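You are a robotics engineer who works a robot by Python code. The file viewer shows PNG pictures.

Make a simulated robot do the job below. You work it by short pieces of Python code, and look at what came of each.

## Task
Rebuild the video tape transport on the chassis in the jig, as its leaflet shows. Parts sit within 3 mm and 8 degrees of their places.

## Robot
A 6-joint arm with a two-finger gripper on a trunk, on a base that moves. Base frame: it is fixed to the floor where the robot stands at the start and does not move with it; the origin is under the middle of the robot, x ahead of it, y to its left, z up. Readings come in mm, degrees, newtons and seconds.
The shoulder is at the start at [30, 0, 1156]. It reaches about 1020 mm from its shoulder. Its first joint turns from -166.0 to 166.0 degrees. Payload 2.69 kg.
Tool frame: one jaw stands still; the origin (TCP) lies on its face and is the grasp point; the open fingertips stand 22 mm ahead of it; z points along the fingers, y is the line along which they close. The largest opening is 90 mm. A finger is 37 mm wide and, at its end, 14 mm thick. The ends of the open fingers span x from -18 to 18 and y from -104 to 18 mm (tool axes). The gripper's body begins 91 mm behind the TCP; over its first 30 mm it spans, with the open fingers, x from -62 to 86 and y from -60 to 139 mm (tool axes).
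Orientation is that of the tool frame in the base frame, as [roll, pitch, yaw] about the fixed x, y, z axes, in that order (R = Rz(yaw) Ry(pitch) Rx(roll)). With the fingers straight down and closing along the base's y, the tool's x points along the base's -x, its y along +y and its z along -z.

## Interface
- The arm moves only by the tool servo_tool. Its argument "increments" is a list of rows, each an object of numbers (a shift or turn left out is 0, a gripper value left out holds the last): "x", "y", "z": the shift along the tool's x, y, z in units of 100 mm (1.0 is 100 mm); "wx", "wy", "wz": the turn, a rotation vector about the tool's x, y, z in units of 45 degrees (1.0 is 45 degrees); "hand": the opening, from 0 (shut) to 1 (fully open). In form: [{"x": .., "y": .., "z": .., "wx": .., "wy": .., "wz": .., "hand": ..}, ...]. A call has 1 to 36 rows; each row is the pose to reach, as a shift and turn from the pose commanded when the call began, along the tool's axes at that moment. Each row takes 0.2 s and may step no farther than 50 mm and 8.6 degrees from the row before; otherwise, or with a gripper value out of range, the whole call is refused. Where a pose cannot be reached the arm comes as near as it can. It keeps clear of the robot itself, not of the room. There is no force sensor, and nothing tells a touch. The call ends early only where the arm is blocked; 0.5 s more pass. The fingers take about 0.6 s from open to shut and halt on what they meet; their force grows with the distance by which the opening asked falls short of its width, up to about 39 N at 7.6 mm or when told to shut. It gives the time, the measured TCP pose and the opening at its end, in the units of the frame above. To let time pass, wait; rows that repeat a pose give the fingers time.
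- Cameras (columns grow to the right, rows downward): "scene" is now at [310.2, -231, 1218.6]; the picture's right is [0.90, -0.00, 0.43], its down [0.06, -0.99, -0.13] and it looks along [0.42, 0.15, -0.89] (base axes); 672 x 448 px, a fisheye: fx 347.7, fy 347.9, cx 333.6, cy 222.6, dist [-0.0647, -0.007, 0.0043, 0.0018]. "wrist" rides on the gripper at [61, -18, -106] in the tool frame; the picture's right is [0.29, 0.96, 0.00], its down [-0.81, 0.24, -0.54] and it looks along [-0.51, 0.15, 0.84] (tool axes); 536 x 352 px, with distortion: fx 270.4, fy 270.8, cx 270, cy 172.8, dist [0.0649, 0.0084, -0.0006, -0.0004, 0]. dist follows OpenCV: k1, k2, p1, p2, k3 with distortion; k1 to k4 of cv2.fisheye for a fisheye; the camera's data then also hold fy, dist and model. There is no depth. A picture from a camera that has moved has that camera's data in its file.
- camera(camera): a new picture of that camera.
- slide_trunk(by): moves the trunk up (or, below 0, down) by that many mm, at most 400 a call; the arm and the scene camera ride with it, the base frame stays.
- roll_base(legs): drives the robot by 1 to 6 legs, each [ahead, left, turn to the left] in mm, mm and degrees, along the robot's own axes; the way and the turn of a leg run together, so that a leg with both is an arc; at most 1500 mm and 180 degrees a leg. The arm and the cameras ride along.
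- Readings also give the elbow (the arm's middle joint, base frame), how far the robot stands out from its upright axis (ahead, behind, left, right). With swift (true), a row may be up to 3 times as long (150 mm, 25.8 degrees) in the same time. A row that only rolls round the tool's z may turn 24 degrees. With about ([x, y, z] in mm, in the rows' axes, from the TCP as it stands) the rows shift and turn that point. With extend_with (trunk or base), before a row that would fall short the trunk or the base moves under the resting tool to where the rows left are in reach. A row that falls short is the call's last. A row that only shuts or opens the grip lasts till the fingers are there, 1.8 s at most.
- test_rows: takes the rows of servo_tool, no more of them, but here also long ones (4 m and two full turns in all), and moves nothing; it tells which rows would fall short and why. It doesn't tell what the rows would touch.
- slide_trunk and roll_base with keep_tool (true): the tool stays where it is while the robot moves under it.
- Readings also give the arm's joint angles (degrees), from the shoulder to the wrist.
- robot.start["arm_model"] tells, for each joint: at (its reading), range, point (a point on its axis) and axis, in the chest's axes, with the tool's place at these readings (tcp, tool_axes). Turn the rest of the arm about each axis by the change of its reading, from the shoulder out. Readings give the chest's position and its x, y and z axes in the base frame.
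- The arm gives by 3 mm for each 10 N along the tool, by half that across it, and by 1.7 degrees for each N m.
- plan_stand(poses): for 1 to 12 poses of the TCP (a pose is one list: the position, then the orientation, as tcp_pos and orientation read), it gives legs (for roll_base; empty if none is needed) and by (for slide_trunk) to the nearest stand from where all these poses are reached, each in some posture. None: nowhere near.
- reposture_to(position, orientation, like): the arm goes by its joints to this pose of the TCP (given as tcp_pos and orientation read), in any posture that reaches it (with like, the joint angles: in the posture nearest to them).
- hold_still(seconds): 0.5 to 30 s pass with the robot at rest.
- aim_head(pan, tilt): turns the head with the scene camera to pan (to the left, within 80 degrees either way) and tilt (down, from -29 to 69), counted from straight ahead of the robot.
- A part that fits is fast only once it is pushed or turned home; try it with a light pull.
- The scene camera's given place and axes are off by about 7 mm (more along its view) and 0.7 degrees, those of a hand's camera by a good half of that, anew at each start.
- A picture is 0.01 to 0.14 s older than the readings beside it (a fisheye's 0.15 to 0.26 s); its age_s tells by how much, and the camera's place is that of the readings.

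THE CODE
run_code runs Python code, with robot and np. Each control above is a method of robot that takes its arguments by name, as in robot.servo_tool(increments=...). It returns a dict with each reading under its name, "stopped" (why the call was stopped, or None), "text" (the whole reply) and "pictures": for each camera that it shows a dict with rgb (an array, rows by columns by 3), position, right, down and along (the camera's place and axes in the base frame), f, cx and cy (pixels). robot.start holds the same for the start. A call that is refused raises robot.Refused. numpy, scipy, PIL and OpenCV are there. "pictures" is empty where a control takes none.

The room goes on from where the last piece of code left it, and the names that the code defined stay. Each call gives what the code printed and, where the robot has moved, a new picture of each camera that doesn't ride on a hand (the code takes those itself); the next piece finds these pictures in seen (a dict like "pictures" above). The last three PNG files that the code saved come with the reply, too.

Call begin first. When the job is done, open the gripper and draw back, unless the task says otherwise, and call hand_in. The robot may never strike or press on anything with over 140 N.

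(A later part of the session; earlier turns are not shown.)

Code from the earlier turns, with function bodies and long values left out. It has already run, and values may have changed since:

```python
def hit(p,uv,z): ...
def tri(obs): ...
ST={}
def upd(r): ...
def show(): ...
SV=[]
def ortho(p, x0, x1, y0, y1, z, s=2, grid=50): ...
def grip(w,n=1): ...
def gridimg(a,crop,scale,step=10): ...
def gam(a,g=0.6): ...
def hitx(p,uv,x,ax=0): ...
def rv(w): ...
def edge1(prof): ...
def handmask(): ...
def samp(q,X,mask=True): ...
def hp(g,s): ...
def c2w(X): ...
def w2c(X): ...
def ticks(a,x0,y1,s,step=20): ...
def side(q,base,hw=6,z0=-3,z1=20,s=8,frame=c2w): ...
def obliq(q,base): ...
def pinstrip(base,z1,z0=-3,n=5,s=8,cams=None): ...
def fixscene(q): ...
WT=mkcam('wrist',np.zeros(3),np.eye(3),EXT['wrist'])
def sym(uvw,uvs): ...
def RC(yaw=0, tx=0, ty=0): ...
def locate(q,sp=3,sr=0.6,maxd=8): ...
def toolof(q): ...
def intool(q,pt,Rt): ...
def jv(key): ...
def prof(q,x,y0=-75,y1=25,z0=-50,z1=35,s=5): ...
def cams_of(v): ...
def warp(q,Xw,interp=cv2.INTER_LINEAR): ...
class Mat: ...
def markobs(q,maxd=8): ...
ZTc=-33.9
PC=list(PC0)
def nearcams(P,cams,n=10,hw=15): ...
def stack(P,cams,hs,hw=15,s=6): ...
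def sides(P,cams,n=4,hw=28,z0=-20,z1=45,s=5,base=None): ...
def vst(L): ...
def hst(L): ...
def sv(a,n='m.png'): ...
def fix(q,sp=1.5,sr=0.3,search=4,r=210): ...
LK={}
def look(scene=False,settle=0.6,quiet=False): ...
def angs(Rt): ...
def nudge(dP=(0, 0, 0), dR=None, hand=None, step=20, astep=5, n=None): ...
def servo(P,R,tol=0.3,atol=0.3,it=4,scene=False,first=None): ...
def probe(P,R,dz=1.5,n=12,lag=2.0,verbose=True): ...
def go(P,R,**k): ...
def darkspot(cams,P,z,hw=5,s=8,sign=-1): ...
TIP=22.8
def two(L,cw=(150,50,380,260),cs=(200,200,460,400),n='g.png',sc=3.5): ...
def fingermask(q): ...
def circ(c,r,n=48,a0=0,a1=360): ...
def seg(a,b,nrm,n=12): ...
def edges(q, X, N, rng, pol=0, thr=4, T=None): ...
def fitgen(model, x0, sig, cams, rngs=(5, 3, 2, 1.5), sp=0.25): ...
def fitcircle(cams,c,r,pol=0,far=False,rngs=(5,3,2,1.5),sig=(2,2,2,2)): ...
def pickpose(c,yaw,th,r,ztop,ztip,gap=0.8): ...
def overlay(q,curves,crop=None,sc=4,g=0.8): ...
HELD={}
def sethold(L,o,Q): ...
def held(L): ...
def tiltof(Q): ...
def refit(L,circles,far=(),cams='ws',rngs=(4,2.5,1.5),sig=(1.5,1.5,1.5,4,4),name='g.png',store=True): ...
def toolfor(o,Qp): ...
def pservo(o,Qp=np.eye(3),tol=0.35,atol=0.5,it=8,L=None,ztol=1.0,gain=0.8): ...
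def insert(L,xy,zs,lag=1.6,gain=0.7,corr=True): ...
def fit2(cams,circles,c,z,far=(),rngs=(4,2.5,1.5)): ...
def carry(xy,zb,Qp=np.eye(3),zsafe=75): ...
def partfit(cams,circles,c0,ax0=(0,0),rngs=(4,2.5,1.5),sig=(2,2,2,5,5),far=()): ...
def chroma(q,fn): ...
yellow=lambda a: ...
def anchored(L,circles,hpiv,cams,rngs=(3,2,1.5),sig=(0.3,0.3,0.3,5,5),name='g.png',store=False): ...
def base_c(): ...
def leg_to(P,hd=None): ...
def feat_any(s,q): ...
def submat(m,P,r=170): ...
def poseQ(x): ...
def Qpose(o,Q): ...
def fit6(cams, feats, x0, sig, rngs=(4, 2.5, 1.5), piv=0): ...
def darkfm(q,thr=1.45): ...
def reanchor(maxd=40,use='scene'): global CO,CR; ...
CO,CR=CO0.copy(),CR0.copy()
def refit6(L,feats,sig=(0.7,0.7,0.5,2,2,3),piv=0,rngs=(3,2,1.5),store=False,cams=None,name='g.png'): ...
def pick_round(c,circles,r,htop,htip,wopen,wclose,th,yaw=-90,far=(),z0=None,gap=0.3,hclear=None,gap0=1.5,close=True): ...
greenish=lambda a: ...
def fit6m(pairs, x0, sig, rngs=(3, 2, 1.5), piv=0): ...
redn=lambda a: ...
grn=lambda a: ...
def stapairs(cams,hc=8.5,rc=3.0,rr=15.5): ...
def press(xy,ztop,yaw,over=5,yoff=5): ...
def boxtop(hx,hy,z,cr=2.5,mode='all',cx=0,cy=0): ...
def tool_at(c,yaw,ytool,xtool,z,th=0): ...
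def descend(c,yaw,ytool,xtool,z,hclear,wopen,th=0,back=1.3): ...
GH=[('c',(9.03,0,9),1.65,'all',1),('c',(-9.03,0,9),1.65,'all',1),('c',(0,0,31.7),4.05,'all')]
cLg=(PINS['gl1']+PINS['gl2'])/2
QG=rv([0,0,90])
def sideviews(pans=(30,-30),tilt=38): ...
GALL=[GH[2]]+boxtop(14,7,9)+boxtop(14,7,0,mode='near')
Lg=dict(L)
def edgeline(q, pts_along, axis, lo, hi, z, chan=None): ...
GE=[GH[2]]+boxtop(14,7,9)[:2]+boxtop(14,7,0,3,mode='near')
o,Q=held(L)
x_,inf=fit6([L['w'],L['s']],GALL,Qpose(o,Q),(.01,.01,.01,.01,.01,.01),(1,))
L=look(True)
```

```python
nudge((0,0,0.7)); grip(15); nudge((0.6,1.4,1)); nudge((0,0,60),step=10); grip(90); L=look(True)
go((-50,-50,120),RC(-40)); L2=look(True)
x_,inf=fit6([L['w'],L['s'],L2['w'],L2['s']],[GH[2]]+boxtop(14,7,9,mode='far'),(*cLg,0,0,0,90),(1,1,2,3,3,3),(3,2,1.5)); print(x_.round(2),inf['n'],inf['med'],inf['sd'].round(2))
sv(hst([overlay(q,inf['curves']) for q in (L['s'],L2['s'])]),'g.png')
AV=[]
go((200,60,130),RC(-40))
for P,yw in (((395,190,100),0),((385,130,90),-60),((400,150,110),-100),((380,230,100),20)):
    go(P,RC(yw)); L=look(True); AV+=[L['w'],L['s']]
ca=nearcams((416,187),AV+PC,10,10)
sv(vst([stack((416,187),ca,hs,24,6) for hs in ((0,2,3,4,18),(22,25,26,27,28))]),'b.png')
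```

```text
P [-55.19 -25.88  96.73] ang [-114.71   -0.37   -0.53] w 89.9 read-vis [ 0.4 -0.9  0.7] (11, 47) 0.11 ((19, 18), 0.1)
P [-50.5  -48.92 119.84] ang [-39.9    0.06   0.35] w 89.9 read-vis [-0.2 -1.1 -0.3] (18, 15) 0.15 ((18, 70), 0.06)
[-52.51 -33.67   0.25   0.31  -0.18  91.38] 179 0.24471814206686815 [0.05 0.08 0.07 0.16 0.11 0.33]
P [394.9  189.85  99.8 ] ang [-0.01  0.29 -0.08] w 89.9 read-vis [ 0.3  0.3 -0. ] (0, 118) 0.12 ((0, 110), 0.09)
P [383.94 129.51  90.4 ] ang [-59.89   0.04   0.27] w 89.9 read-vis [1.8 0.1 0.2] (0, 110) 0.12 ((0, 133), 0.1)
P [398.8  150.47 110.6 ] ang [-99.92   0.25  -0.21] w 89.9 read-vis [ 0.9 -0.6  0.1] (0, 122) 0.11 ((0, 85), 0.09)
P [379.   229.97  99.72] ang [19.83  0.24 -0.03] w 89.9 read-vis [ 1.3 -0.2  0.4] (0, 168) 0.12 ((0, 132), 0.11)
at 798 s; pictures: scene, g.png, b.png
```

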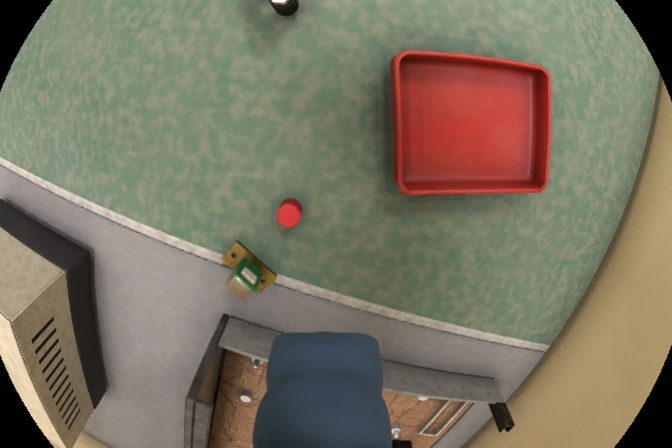

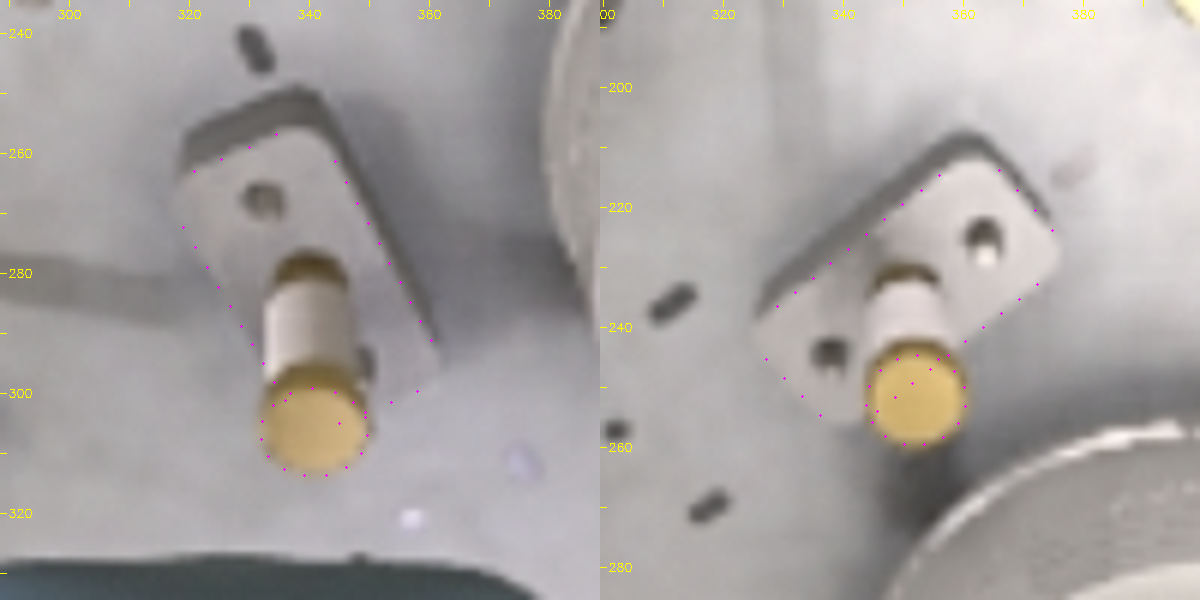

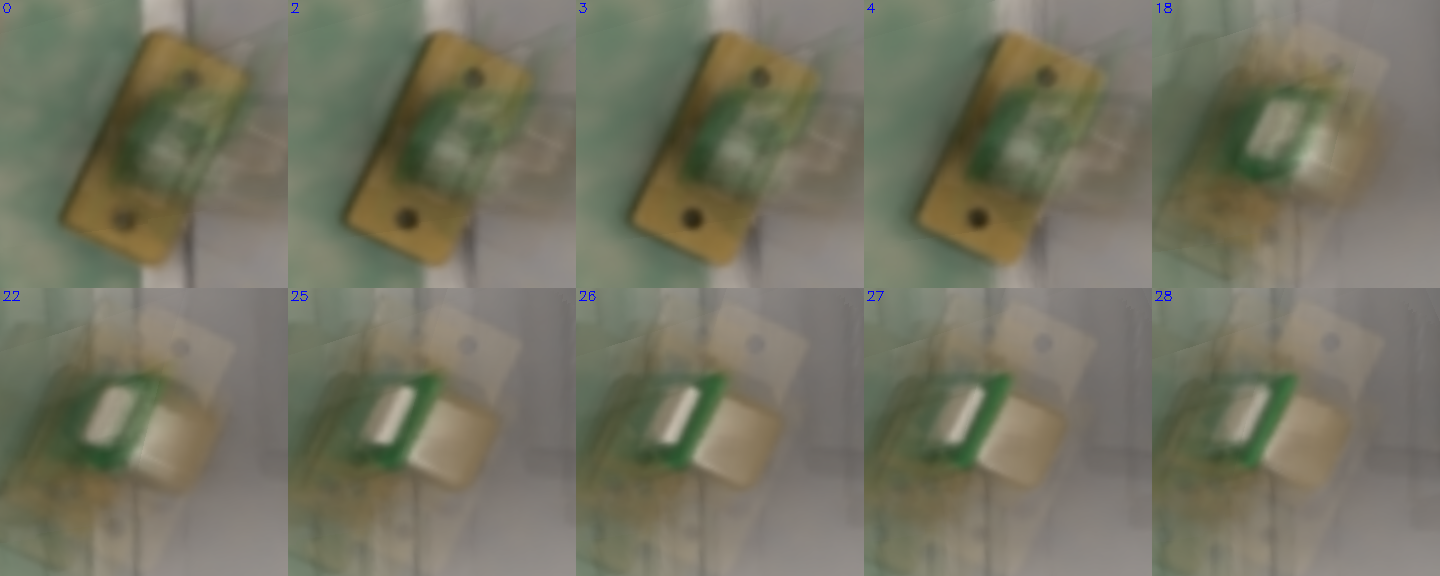

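```python
ACH=[('c',(13.04,0,3),1.6,'all',1),('c',(-13.04,0,3),1.6,'all',1)]
xa,inf=fit6(ca,ACH,(417.1,186.4,ZTc,0,0,64.5),(1,1,1,.1,.1,3),(2,1.5)); print(xa.round(2),inf['n'],inf['med'],inf['sd'].round(2))
def lstack(x,cams,hs,hw=22,s=7):
    Q=poseQ(x); out=[]
    xx,yy=np.meshgrid(np.arange(-hw,hw,1/s),np.arange(hw,-hw,-1/s))
    for h in hs:
        X=np.dstack([xx,yy,np.full_like(xx,h)])@Q.T+x[:3]
        out.append(ticks(np.nan_to_num(np.nanmedian([samp(q,c2w(X)) for q in cams],0)).astype(np.uint8),-hw,hw,s,5))
    return np.hstack(out)
def lface(x,q,yv,hw=22,z0=-4,z1=32,s=7,ax=1):
    Q=poseQ(x); uu,zz=np.meshgrid(np.arange(-hw,hw,1/s),np.arange(z1,z0,-1/s))
    X=np.dstack([uu,np.full_like(uu,yv),zz] if ax==1 else [np.full_like(uu,yv),uu,zz])@Q.T+x[:3]
    return ticks(np.nan_to_num(samp(q,c2w(X))).astype(np.uint8),-hw,z1,s,5)
xa[2]=ZTc
best=sorted(PC+AV,key=lambda q:-np.dot(poseQ(xa)[:,1],w2c(q['position'])-xa[:3])/np.linalg.norm(w2c(q['position'])-xa[:3])**2*q['f']*(not np.isnan(samp(q,c2w(xa[None,:3]))).any()))
sv(vst([lstack(xa,ca,(3,23,26,27)),hst([lface(xa,q,yv) for q in best[:2] for yv in (7.5,10.5)])]),'g.png')
sv(ortho(SV[1],520,800,-110,130,800,3.5),'b.png')
```

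```text
[416.99 186.35 -33.79  -0.02   0.04  64.26] 502 0.19461746260346138 [0.03 0.02 0.05 0.09 0.11 0.08]
at 798 s; pictures: g.png, b.png
```

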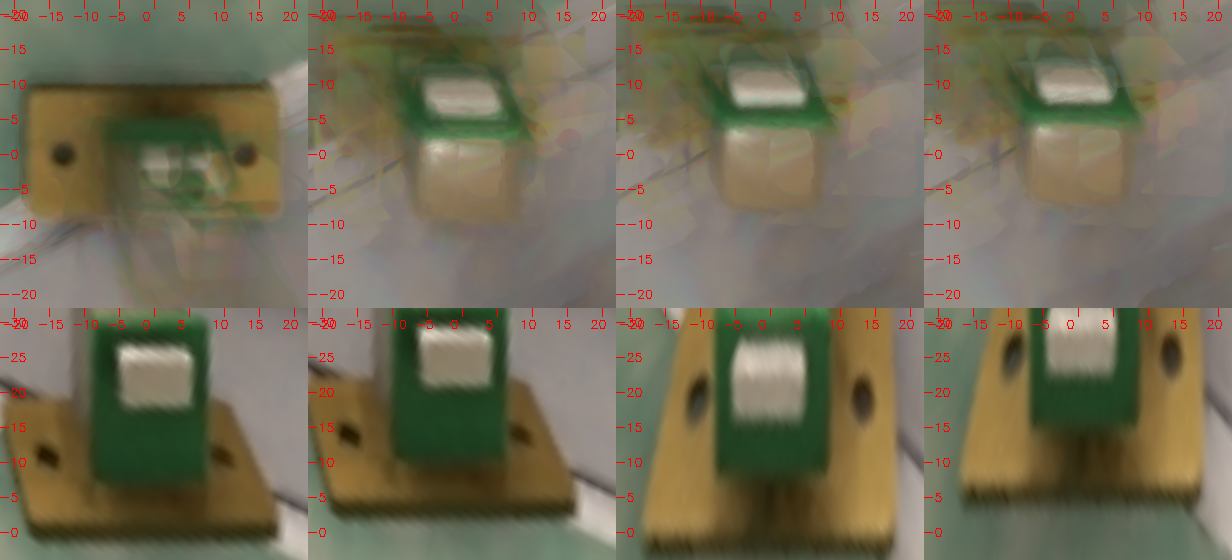

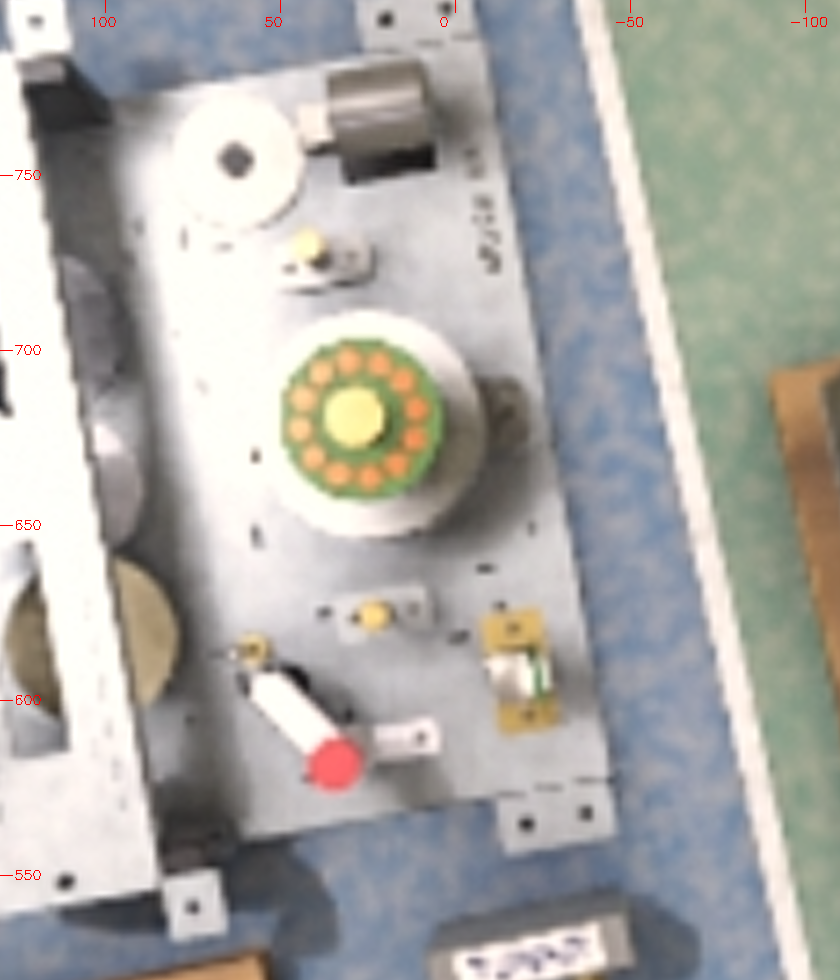

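```python
go((200,60,200),RC(20))
leg_to((350,-400),90)
yawA=xa[5]+90
P,R=tool_at(xa[:2],yawA,-5.9,-4,ZTc+3.6+TIP); print(P)
go((400,150,160),RC(90)); upd(robot.aim_head(pan=0,tilt=20)); go(P+[0,0,110],R)
L=look(True); sv(hst([L['w']['rgb'],L['s']['rgb']]),'b.png'); show()
```

```text
base (array([ 353.031, -397.612]), np.float64(90.02923922524204)) None [487.0, 270.0, 270.0, 270.0]
[424.041 187.389  -7.5  ]
P [424.41 188.45 101.8 ] ang [154.35   0.26  -0.06] w 89.9 read-vis [-0.2 -0.4 -1.1] (0, 141) 0.1 ((0, 114), 0.08)
t 808.8 tcp [897.9, -605.2, 915.3] ori [-179.7, 0.2, -13.3] w 89.9 J [7.9, 33.1, 0.0, 98.4, 0.4, 48.3, -162.5] stop None
at 809 s; pictures: scene, b.png
```

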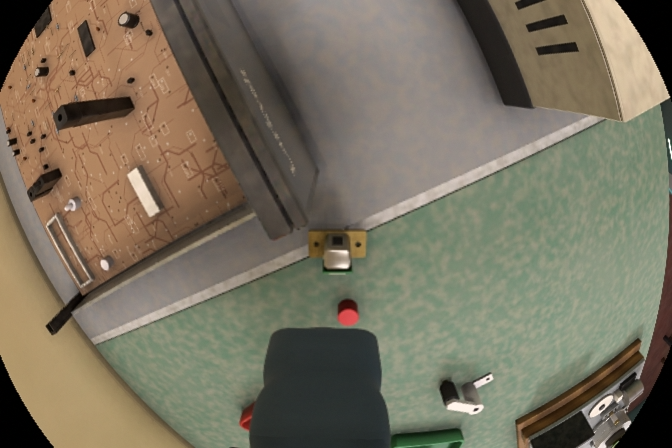

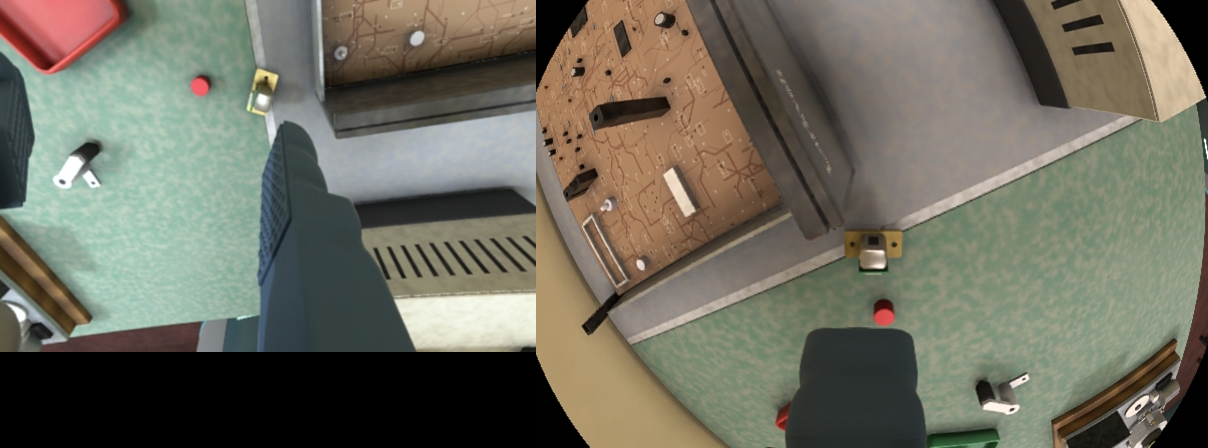

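```python
print([hitx(WT,uv,18).round(1) for uv in ((316,160),(327,190),(352,200),(362,240),(385,290),(415,350))])
print([w2c(tri([(L['s'],a),(L['w'],b)])[0]).round(1) for a,b in (((273,239),(335,137)),((73,300),(322,-1)))][:1])
print(w2c(hit(L['w'],[(335,137),(333,110)],c2w([460,180,50])[2])), w2c(hit(L['s'],[(273,239),(304,222)],c2w([460,180,50])[2])))
```

```text
[array([ 18. ,  12.8, -12.3]), array([ 18. ,  13.5, -30.8]), array([ 18. ,  21.4, -32.8]), array([ 18. ,  19.2, -49.9]), array([ 18. ,  19.9, -63.5]), array([ 18. ,  20.9, -74.3])]
[array([462.8, 184.8,  64.9])]
[[462.767 175.677  49.996]
 [462.003 192.768  50.014]] [[461.315 191.716  50.013]
 [462.242 178.161  49.998]]
at 809 s; pictures: none, as the robot has not moved
```

```python
upd(robot.aim_head(pan=-70,tilt=10)); grip(22)
P,R=tool_at(xa[:2],yawA,-8.0,-4,ZTc+3.7+TIP)
go(P+[0,0,55],R,step=15); L=servo(P+[0,0,32],R,0.7)
nudge((0,0,-16),step=5); L=look(); nudge(P+[0,0,3]-L['P'],step=4); L=look()
P,R=tool_at(xa[:2],yawA,-6.6,-4,ZTc+3.7+TIP)
L=servo(P,R,0.5,0.5,3,False,L); Lp=dict(L)
ACP=ACH+boxtop(18,9,3,2)
x_,inf=fit6([L['w']],ACP,xa,(1,1,.05,.1,.1,3),(2,1.5)); print(x_.round(2),inf['n'],inf['med'])
sv(overlay(L['w'],inf['curves']),'g.png')
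```

```text
servo 3 err [-0.29  0.22 -0.34] ang [153.84  -0.26  -0.12] (0, 52) 0.09
P [425.69 186.65  15.6 ] ang [153.84  -0.27   0.  ] w 21.3 read-vis [0.6 0.5 0.2] (0, 48) 0.08 
P [424.18 186.08  -8.47] ang [153.84  -0.18   0.11] w 21.3 read-vis [ 0.6 -0.1  0.9] (0, 44) 0.1 
servo 2 err [ 0.14 -0.25 -0.94] ang [154.34  -0.24   0.2 ] (0, 44) 0.12
[417.59 187.53 -33.91  -0.05   0.06  65.58] 54 0.43058060375040075
at 825 s; pictures: scene, g.png
```

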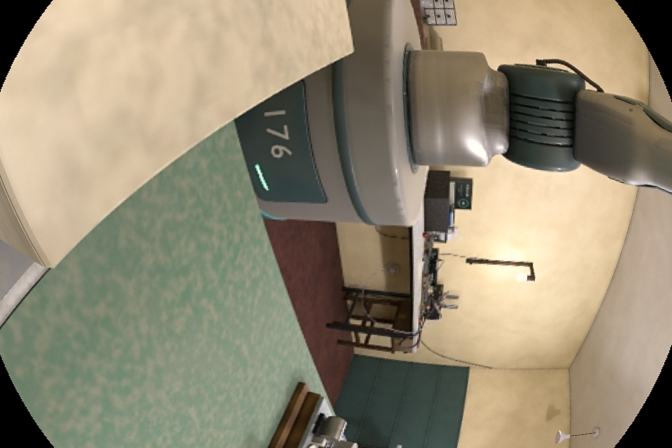

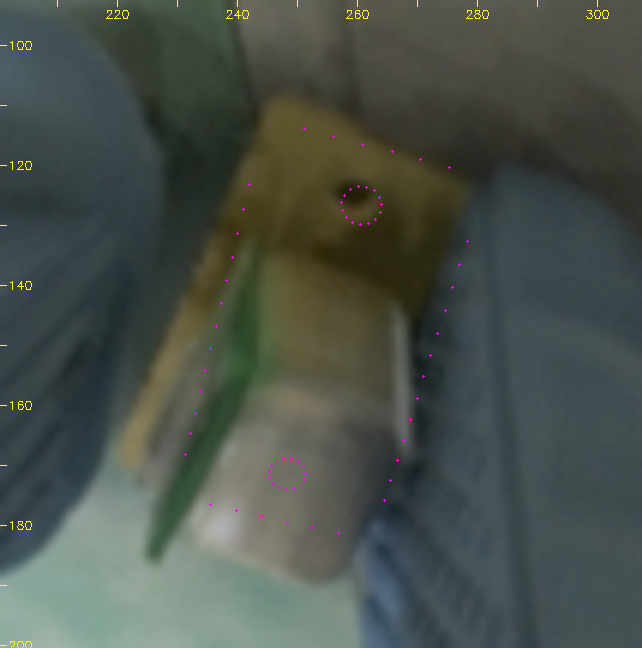

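```python
sd=CR.T@RC(yawA)[:,1]
nudge(sd*2+[0,0,1]); L=look(); nudge((0,0,40),step=8); L=look(); nudge((0,0,70),step=20)
upd(robot.aim_head(pan=0,tilt=20)); grip(90)
AV=[]
for P,yw in (((420,190,100),150),((445,160,110),120),((400,160,95),70),((410,205,95),20)):
    go(P,RC(yw)); L=look(True); AV+=[L['w'],L['s']]
ca=nearcams((416,187),AV,10,10)
sv(stack((417,187),ca,(3,25,27,29),24,7),'b.png')
sv(gam(sides((417,187),AV,4,hw=24,z0=-12,z1=40,s=7),0.7),'g.png')
```

```text
P [426.42 186.77  -8.16] ang [154.39  -0.17   0.2 ] w 21.3 read-vis [ 0.1 -0.7  0.4] (0, 43) 0.12 
P [427.26 186.41  32.48] ang [154.37  -0.15   0.09] w 21.3 read-vis [-0.8 -0.1  0.4] (0, 55) 0.11 
P [419.61 189.69  99.21] ang [149.93  -0.05   0.39] w 90.0 read-vis [ 0.7 -0.   0.6] (0, 136) 0.1 ((0, 117), 0.1)
P [444.12 160.03 110.24] ang [119.81   0.04  -0.13] w 90.0 read-vis [ 0.9 -1.1  0.3] (0, 116) 0.13 ((0, 92), 0.11)
P [398.44 161.37  92.37] ang [69.96 -0.22  0.04] w 90.0 read-vis [ 1.  -0.6  0.5] (0, 181) 0.11 ((0, 96), 0.09)
P [409.43 205.12  95.54] ang [20.1   0.06 -0.35] w 90.0 read-vis [ 0.5  0.7 -0.1] (0, 133) 0.12 ((0, 104), 0.1)
at 841 s; pictures: scene, b.png, g.png
```

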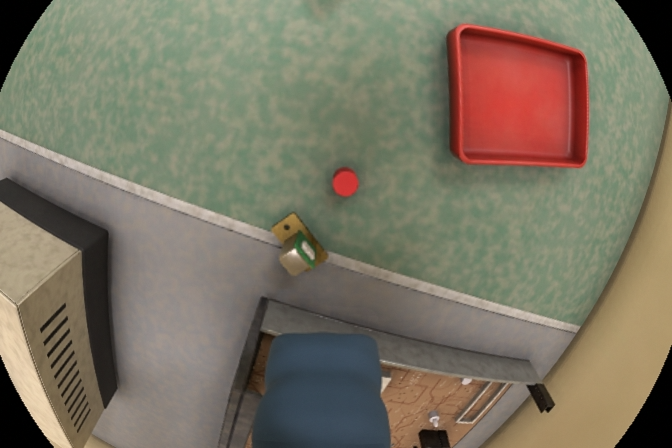

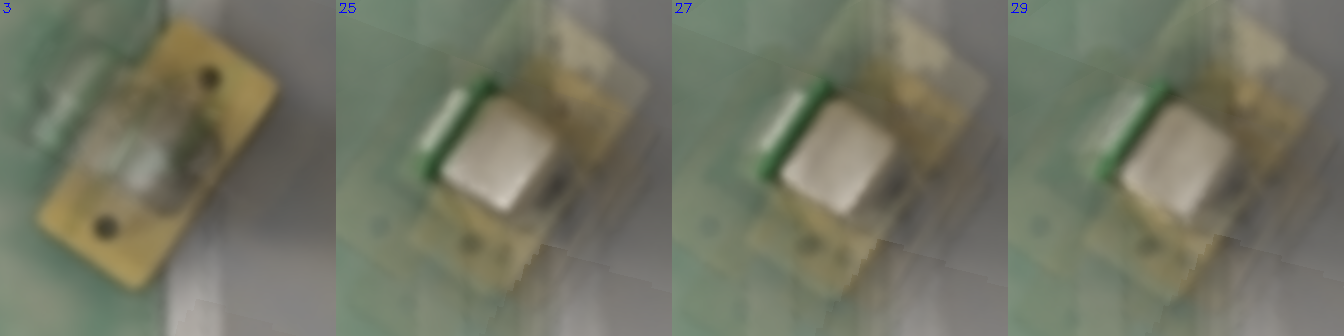

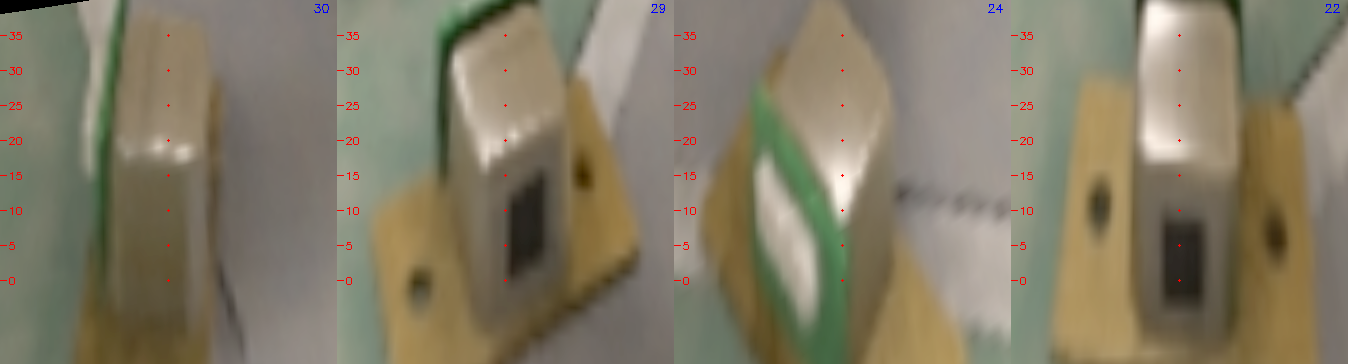

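```python
import inspect
print(len(ca),len(AV))
xa,inf=fit6(ca,ACH,(415.5,189.3,ZTc,0,0,55),(2,2,0.1,0.1,0.1,8),rngs=(2,1.5,1))
print(xa.round(2),inf['n'],inf['med'],inf['sd'])
sv(lstack(xa,ca,[3,10,27],hw=24,s=8),'a.png')
sv(hst([overlay(q,inf['curves']) for q in ca[:3]]),'b.png')
```

```text
8 8
[415.35 189.03 -34.57  -4.79  -0.04  56.29] 408 0.25417616672169374 [0.026 0.026 0.067 0.337 0.112 0.126]
at 841 s; pictures: a.png, b.png
```

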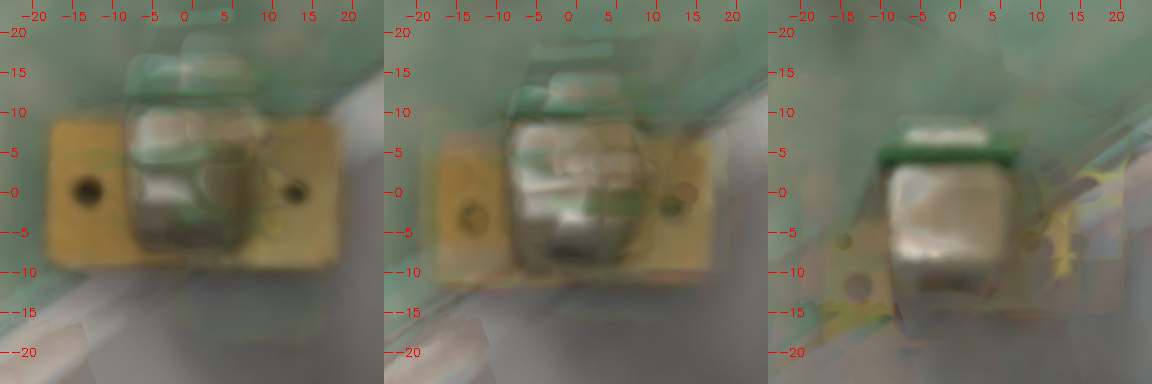

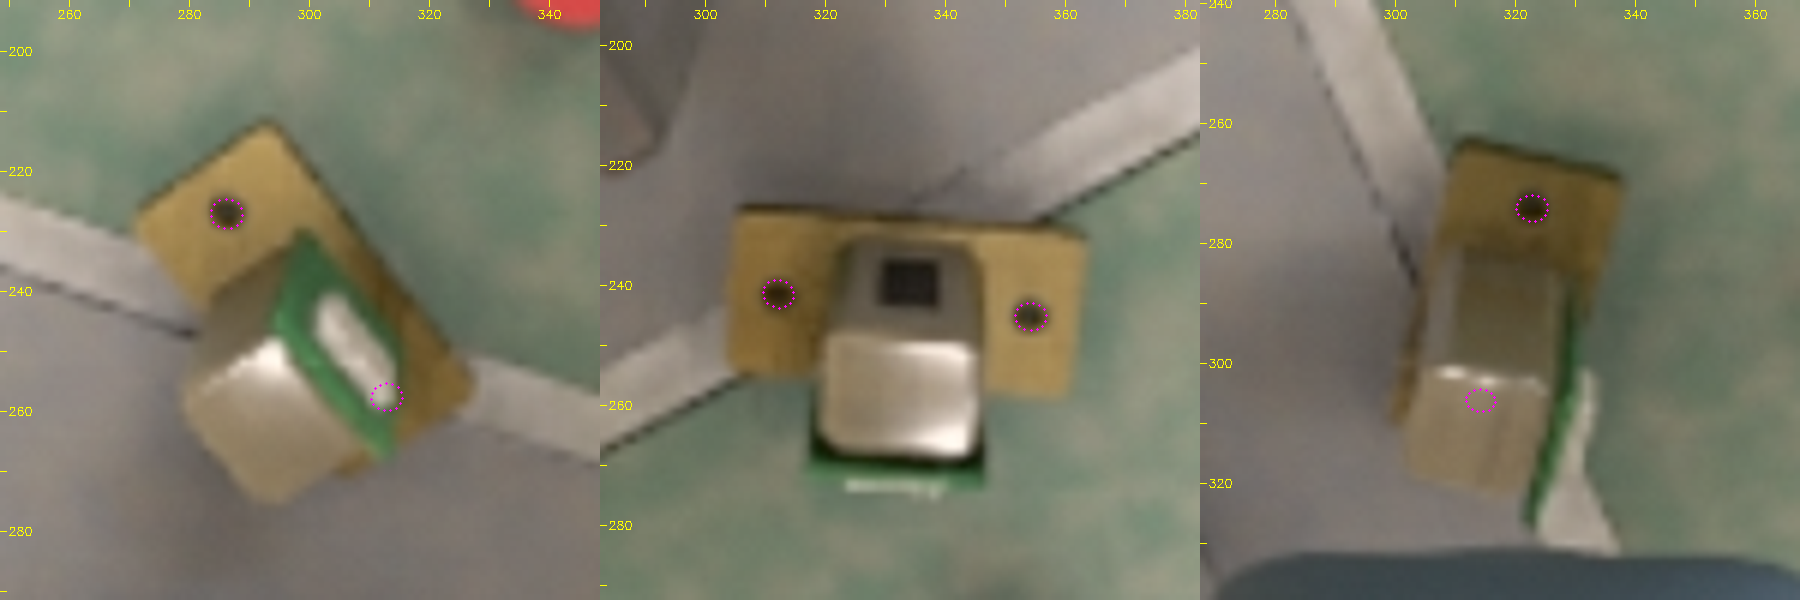

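```python
ACP=ACH+boxtop(18,9,3,2.5,'far')
xa,inf=fit6(ca,ACH,(415.4,189.1,ZTc,0,0,56),(2,2,0.01,0.001,0.001,8),rngs=(2,1.5,1))
print(xa.round(2),inf['n'],inf['med'],inf['sd'])
xb,inf=fit6(ca,ACP,xa,(2,2,1,3,3,8),rngs=(2,1.5,1))
print(xb.round(2),inf['n'],inf['med'],inf['sd'])
sv(lstack(xa,ca,[3,24,26,28],hw=22,s=8),'a.png')
for q in ca: print(poseQ(xa).T@(w2c(q['position'])-xa[:3]))
```

```text
[415.52 189.19 -33.9   -0.     0.    55.25] 407 0.288622404974907 [0.023 0.023 0.01  0.001 0.001 0.106]
[415.34 189.17 -34.21  -1.92   0.8   55.98] 656 0.26657157105332346 [0.031 0.023 0.061 0.4   0.568 0.108]
[-56.391  65.161 195.813]
[  4.43  -84.907 198.831]
[-113.817  -17.953  192.983]
[ -47.186 -112.518  209.692]
[  0.377 -55.202 225.298]
[-10.727 -45.796 228.151]
[ 60.464  19.751 232.559]
[ 54.49  -49.863 243.063]
at 841 s; pictures: a.png
```

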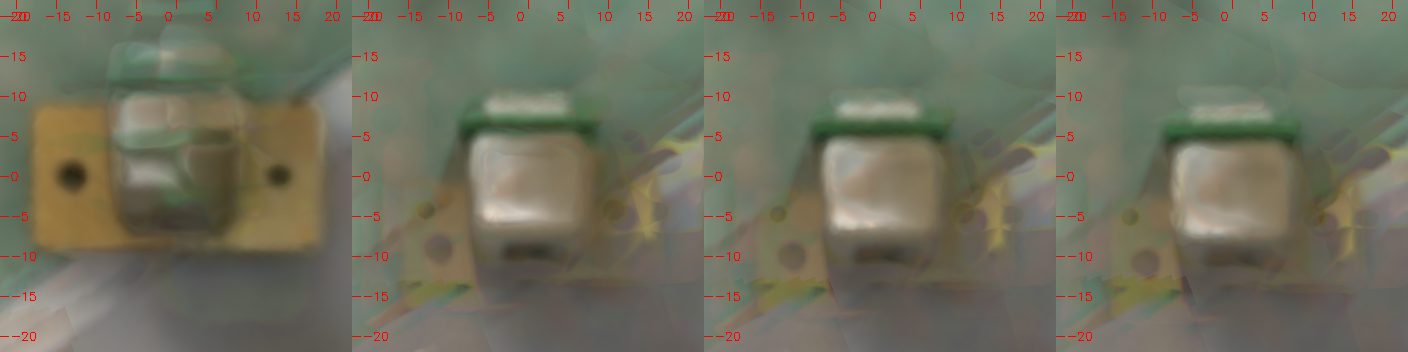

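```python
AX=xa.copy(); AY=AX[5]+90; ac=AX[:2].copy()
nudge((0,0,25)); grip(25)
P,R=tool_at(ac,AY,-11.5,-4,ZTc+3.8+TIP)
go(np.r_[P[:2],120],RC(85)); go(np.r_[P[:2],120],R)
print(ST['r']['joints'] if 'joints' in ST['r'] else [k for k in ST['r']])
upd(robot.aim_head(pan=-70,tilt=20))
go(P+[0,0,50],R)
L=servo(P+[0,0,32],R,0.5,0.4,4)
x_,inf=fit6([L['w']],ACP,AX,(2,2,0.01,0.001,0.001,8),rngs=(2,1.5,1)); print(x_.round(2),inf['n'],inf['med'])
sv(hst([gridimg(L['w']['rgb'],(150,30,400,280),3),overlay(L['w'],inf['curves'])]),'g.png')
```

```text
['stopped', 'text', 't', 'tcp_pos', 'orientation', 'gripper_width', 'joint angles', 'elbow', "joints allow a turn about the tool's z of", 'trunk travel left (down, up)', 'robot x, y, heading', 'stands out', 'chest position', 'chest axes', 'head pan, tilt', 'pictures']
servo 3 err [0.75 0.1  0.01] ang [145.28  -0.2   -0.  ] (0, 47) 0.11
[416.65 189.87 -33.9   -0.     0.    59.14] 79 0.41408946742935543
at 855 s; pictures: scene, g.png
```

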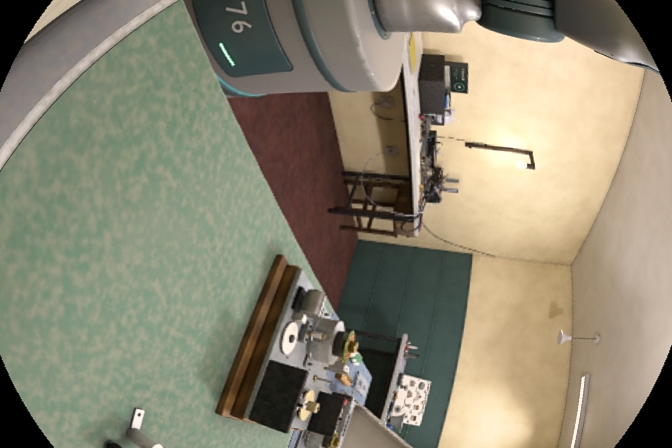

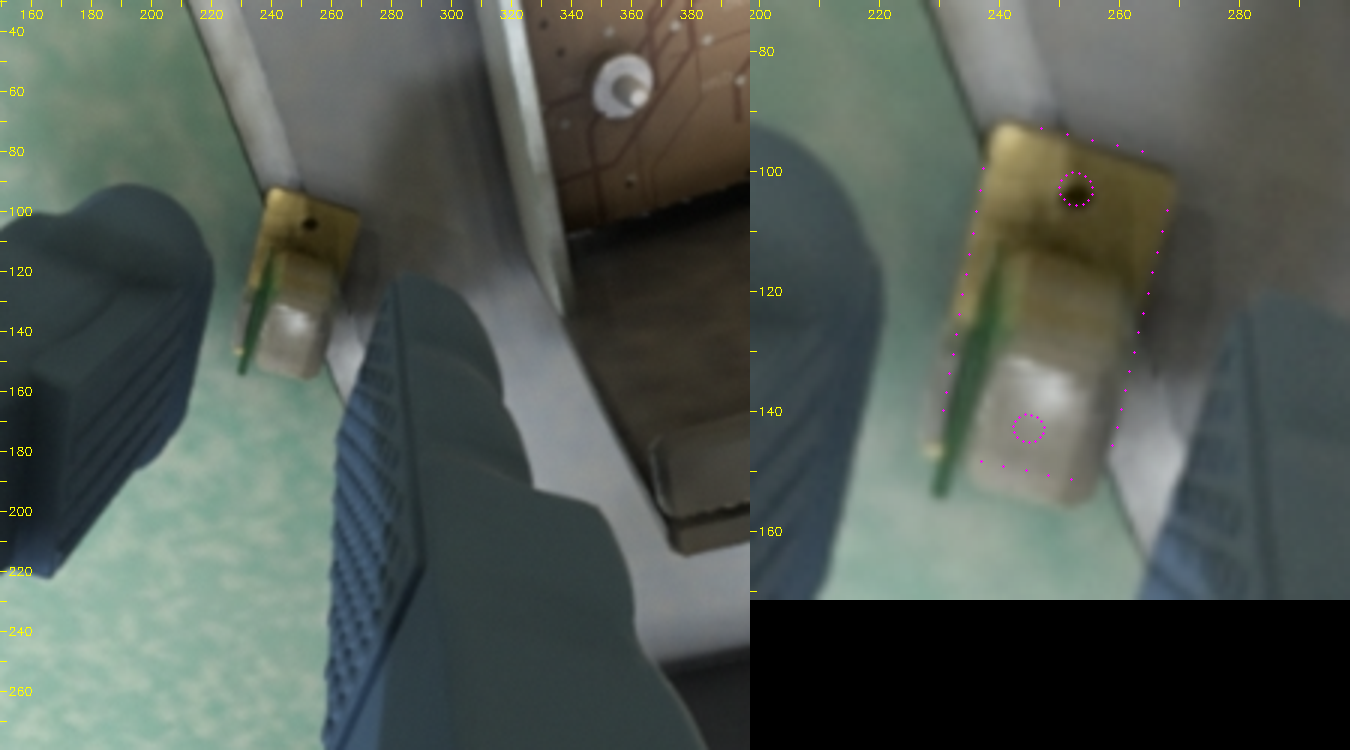

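```python
ACV=[('c',(13.04,0,3),1.6,'all',1),('s',(7,-9,3),(16,-9,3),(0,-1,0),'all'),('s',(7,9,3),(16,9,3),(0,1,0),'all'),('s',(18,-7,1.5),(18,7,1.5),(1,0,0),'all')]
def wire(x):
    Q=poseQ(x); C=[]
    def ln(a,b): C.append(c2w(np.linspace(a,b,14)@Q.T+x[:3]))
    for (x0,x1,y0,y1,z) in [(-18,18,-9,9,3),(-7,7,-7,5,27)]:
        ln((x0,y0,z),(x1,y0,z)); ln((x0,y1,z),(x1,y1,z)); ln((x0,y0,z),(x0,y1,z)); ln((x1,y0,z),(x1,y1,z))
    C.append(c2w(circ((13.04,0,3),1.6,16)[0]@Q.T+x[:3]))
    return C
x_,inf=fit6([L['w']],ACV[:3],AX,(2,2,0.01,0.001,0.001,0.5),rngs=(2,1.5,1)); print(x_.round(2),inf['n'],inf['med'])
sv(hst([overlay(L['w'],wire(AX)),overlay(L['w'],wire(x_))]),'g.png')
print(L['P'],L['read'],ST['r']['joint angles'])
```

```text
[415.39 189.04 -33.9   -0.     0.    54.92] 38 0.18762652312372202
[427.993 186.021  24.715] [428.002 185.336  24.763] [8.1, 39.9, 0.0, 100.5, -0.3, 39.6, -153.2]
at 855 s; pictures: g.png
```

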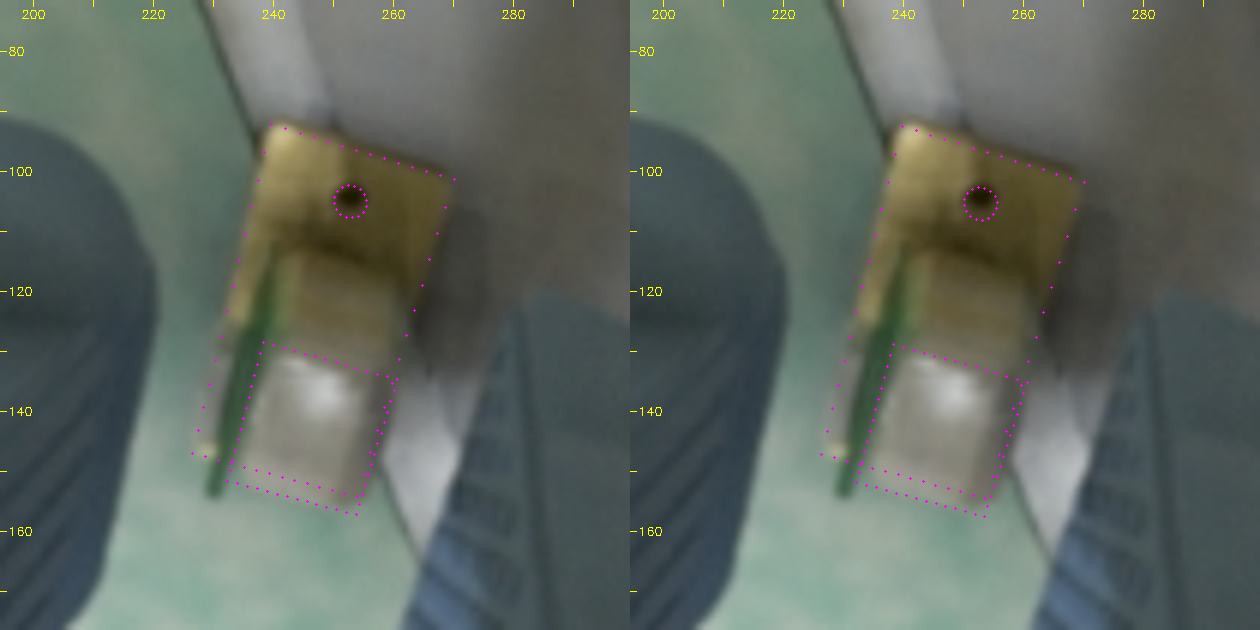

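```python
zc=L['P'][2]
for h in [29,25,21,14,8,5]:
    z=ZTc+h+TIP
    nudge((0,0,z-zc),step=4); zc=z; L=look(quiet=True)
    loc=poseQ(AX).T@(L['P']-AX[:3])
    print(h,'tcp local',loc.round(2),'tip h',round(loc[2]-TIP,2),L['w']['n'],L['w']['e'])
    if loc[2]-TIP-h>1.5: print('lag'); break
x_,inf=fit6([L['w']],ACV[:3],AX,(2,2,0.01,0.001,0.001,0.5),rngs=(2,1.5,1)); print(x_.round(2),inf['n'],inf['med'])
sv(hst([gridimg(L['w']['rgb'],(150,30,400,280),3),overlay(L['w'],wire(AX))]),'g.png')
```

```text
29 tcp local [  3.53 -11.4   51.48] tip h 28.68 (0, 46) 0.12
25 tcp local [  3.46 -11.96  47.71] tip h 24.91 (0, 45) 0.1
21 tcp local [  3.53 -11.27  44.34] tip h 21.54 (0, 44) 0.12
14 tcp local [  3.47 -10.85  37.16] tip h 14.36 (0, 43) 0.09
8 tcp local [  4.16 -11.56  30.76] tip h 7.96 (0, 40) 0.1
5 tcp local [  4.04 -11.34  28.54] tip h 5.74 (0, 41) 0.09
[415.56 189.15 -33.9   -0.     0.    55.23] 38 0.3091093495757249
at 863 s; pictures: scene, g.png
```

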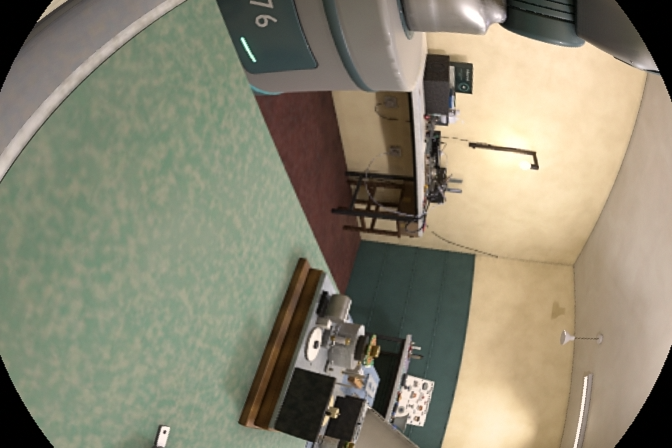

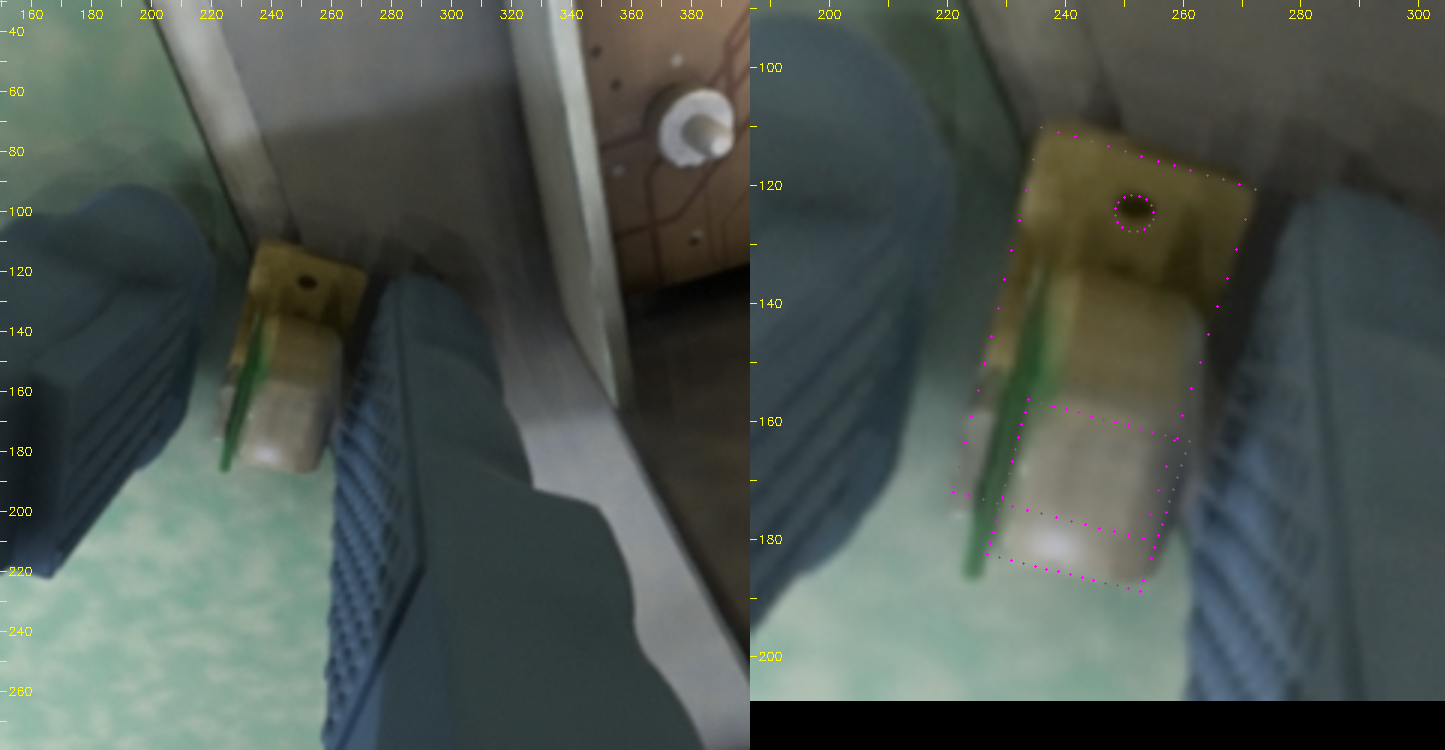

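```python
Qa=poseQ(AX)
for yt in [-9.5,-8.3,-7.3]:
    tgt=AX[:3]+Qa@np.array([4,yt,4.4+TIP])
    nudge(tgt-L['P'],step=2); L=look(quiet=True)
    loc=Qa.T@(L['P']-AX[:3])
    x_,inf=fit6([L['w']],ACV[:3],AX,(2,2,0.01,0.001,0.001,2),rngs=(2,1.5,1))
    print(yt,'tcp local',loc.round(2),'tip h',round(loc[2]-TIP,2),'part shift',(Qa.T@(x_[:3]-AX[:3])).round(2),round(x_[5],1),angs(L['Rt']).round(2))
sv(hst([gridimg(L['w']['rgb'],(150,30,400,280),3),overlay(L['w'],wire(AX))]),'g.png')
```

```text
-9.5 tcp local [ 2.82 -9.89 26.48] tip h 3.68 part shift [-0.    0.16  0.  ] 54.5 [145.24  -0.23   0.04]
-8.3 tcp local [ 4.58 -8.22 27.14] tip h 4.34 part shift [-0.09  0.05  0.  ] 54.5 [145.25  -0.25   0.05]
-7.3 tcp local [ 4.61 -6.98 27.87] tip h 5.07 part shift [-0.17  0.89  0.  ] 55.9 [145.27  -0.26   0.03]
at 867 s; pictures: scene, g.png
```

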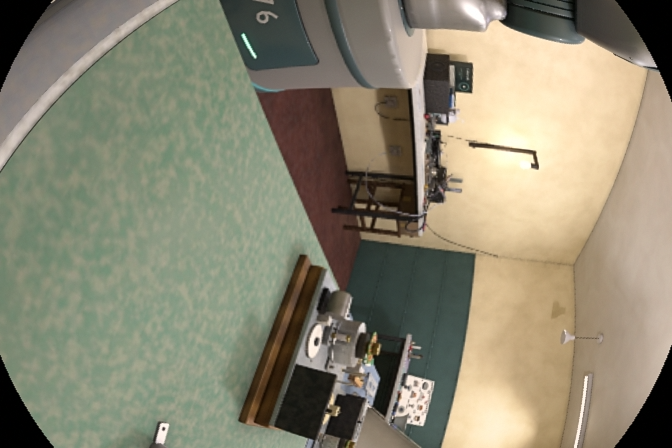

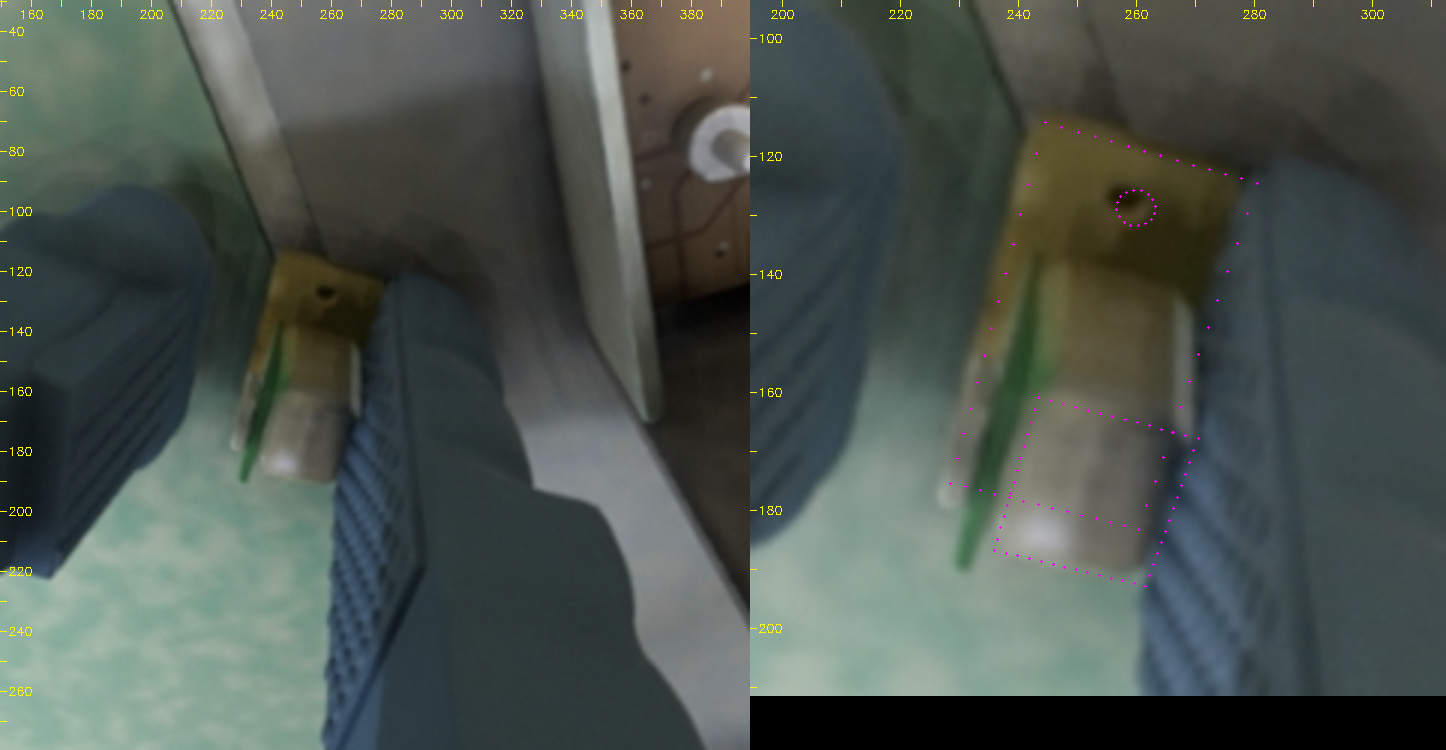

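```python
grip(19); print(ST['w']); grip(11); print(ST['w']); L=look()
x0=AX.copy(); x0[:3]+=Qa@np.array([0,0.9,0])
x_,inf=fit6([L['w']],ACV[:3],x0,(2,2,0.01,0.001,0.001,2),rngs=(2,1.5,1))
print((Qa.T@(x_[:3]-AX[:3])).round(2),round(x_[5],1),inf['n'],inf['med'])
sv(hst([gridimg(L['w']['rgb'],(150,30,400,280),3),overlay(L['w'],wire(x_))]),'g.png')
```

```text
19.3
15.7
P [423.6  188.77  -6.27] ang [145.31   0.05  -0.18] w 15.7 read-vis [ 0.2 -0.  -0.6] (0, 38) 0.11 
[-0.27  1.33 -0.  ] 54.8 29 0.3338977218229012
at 869 s; pictures: scene, g.png
```

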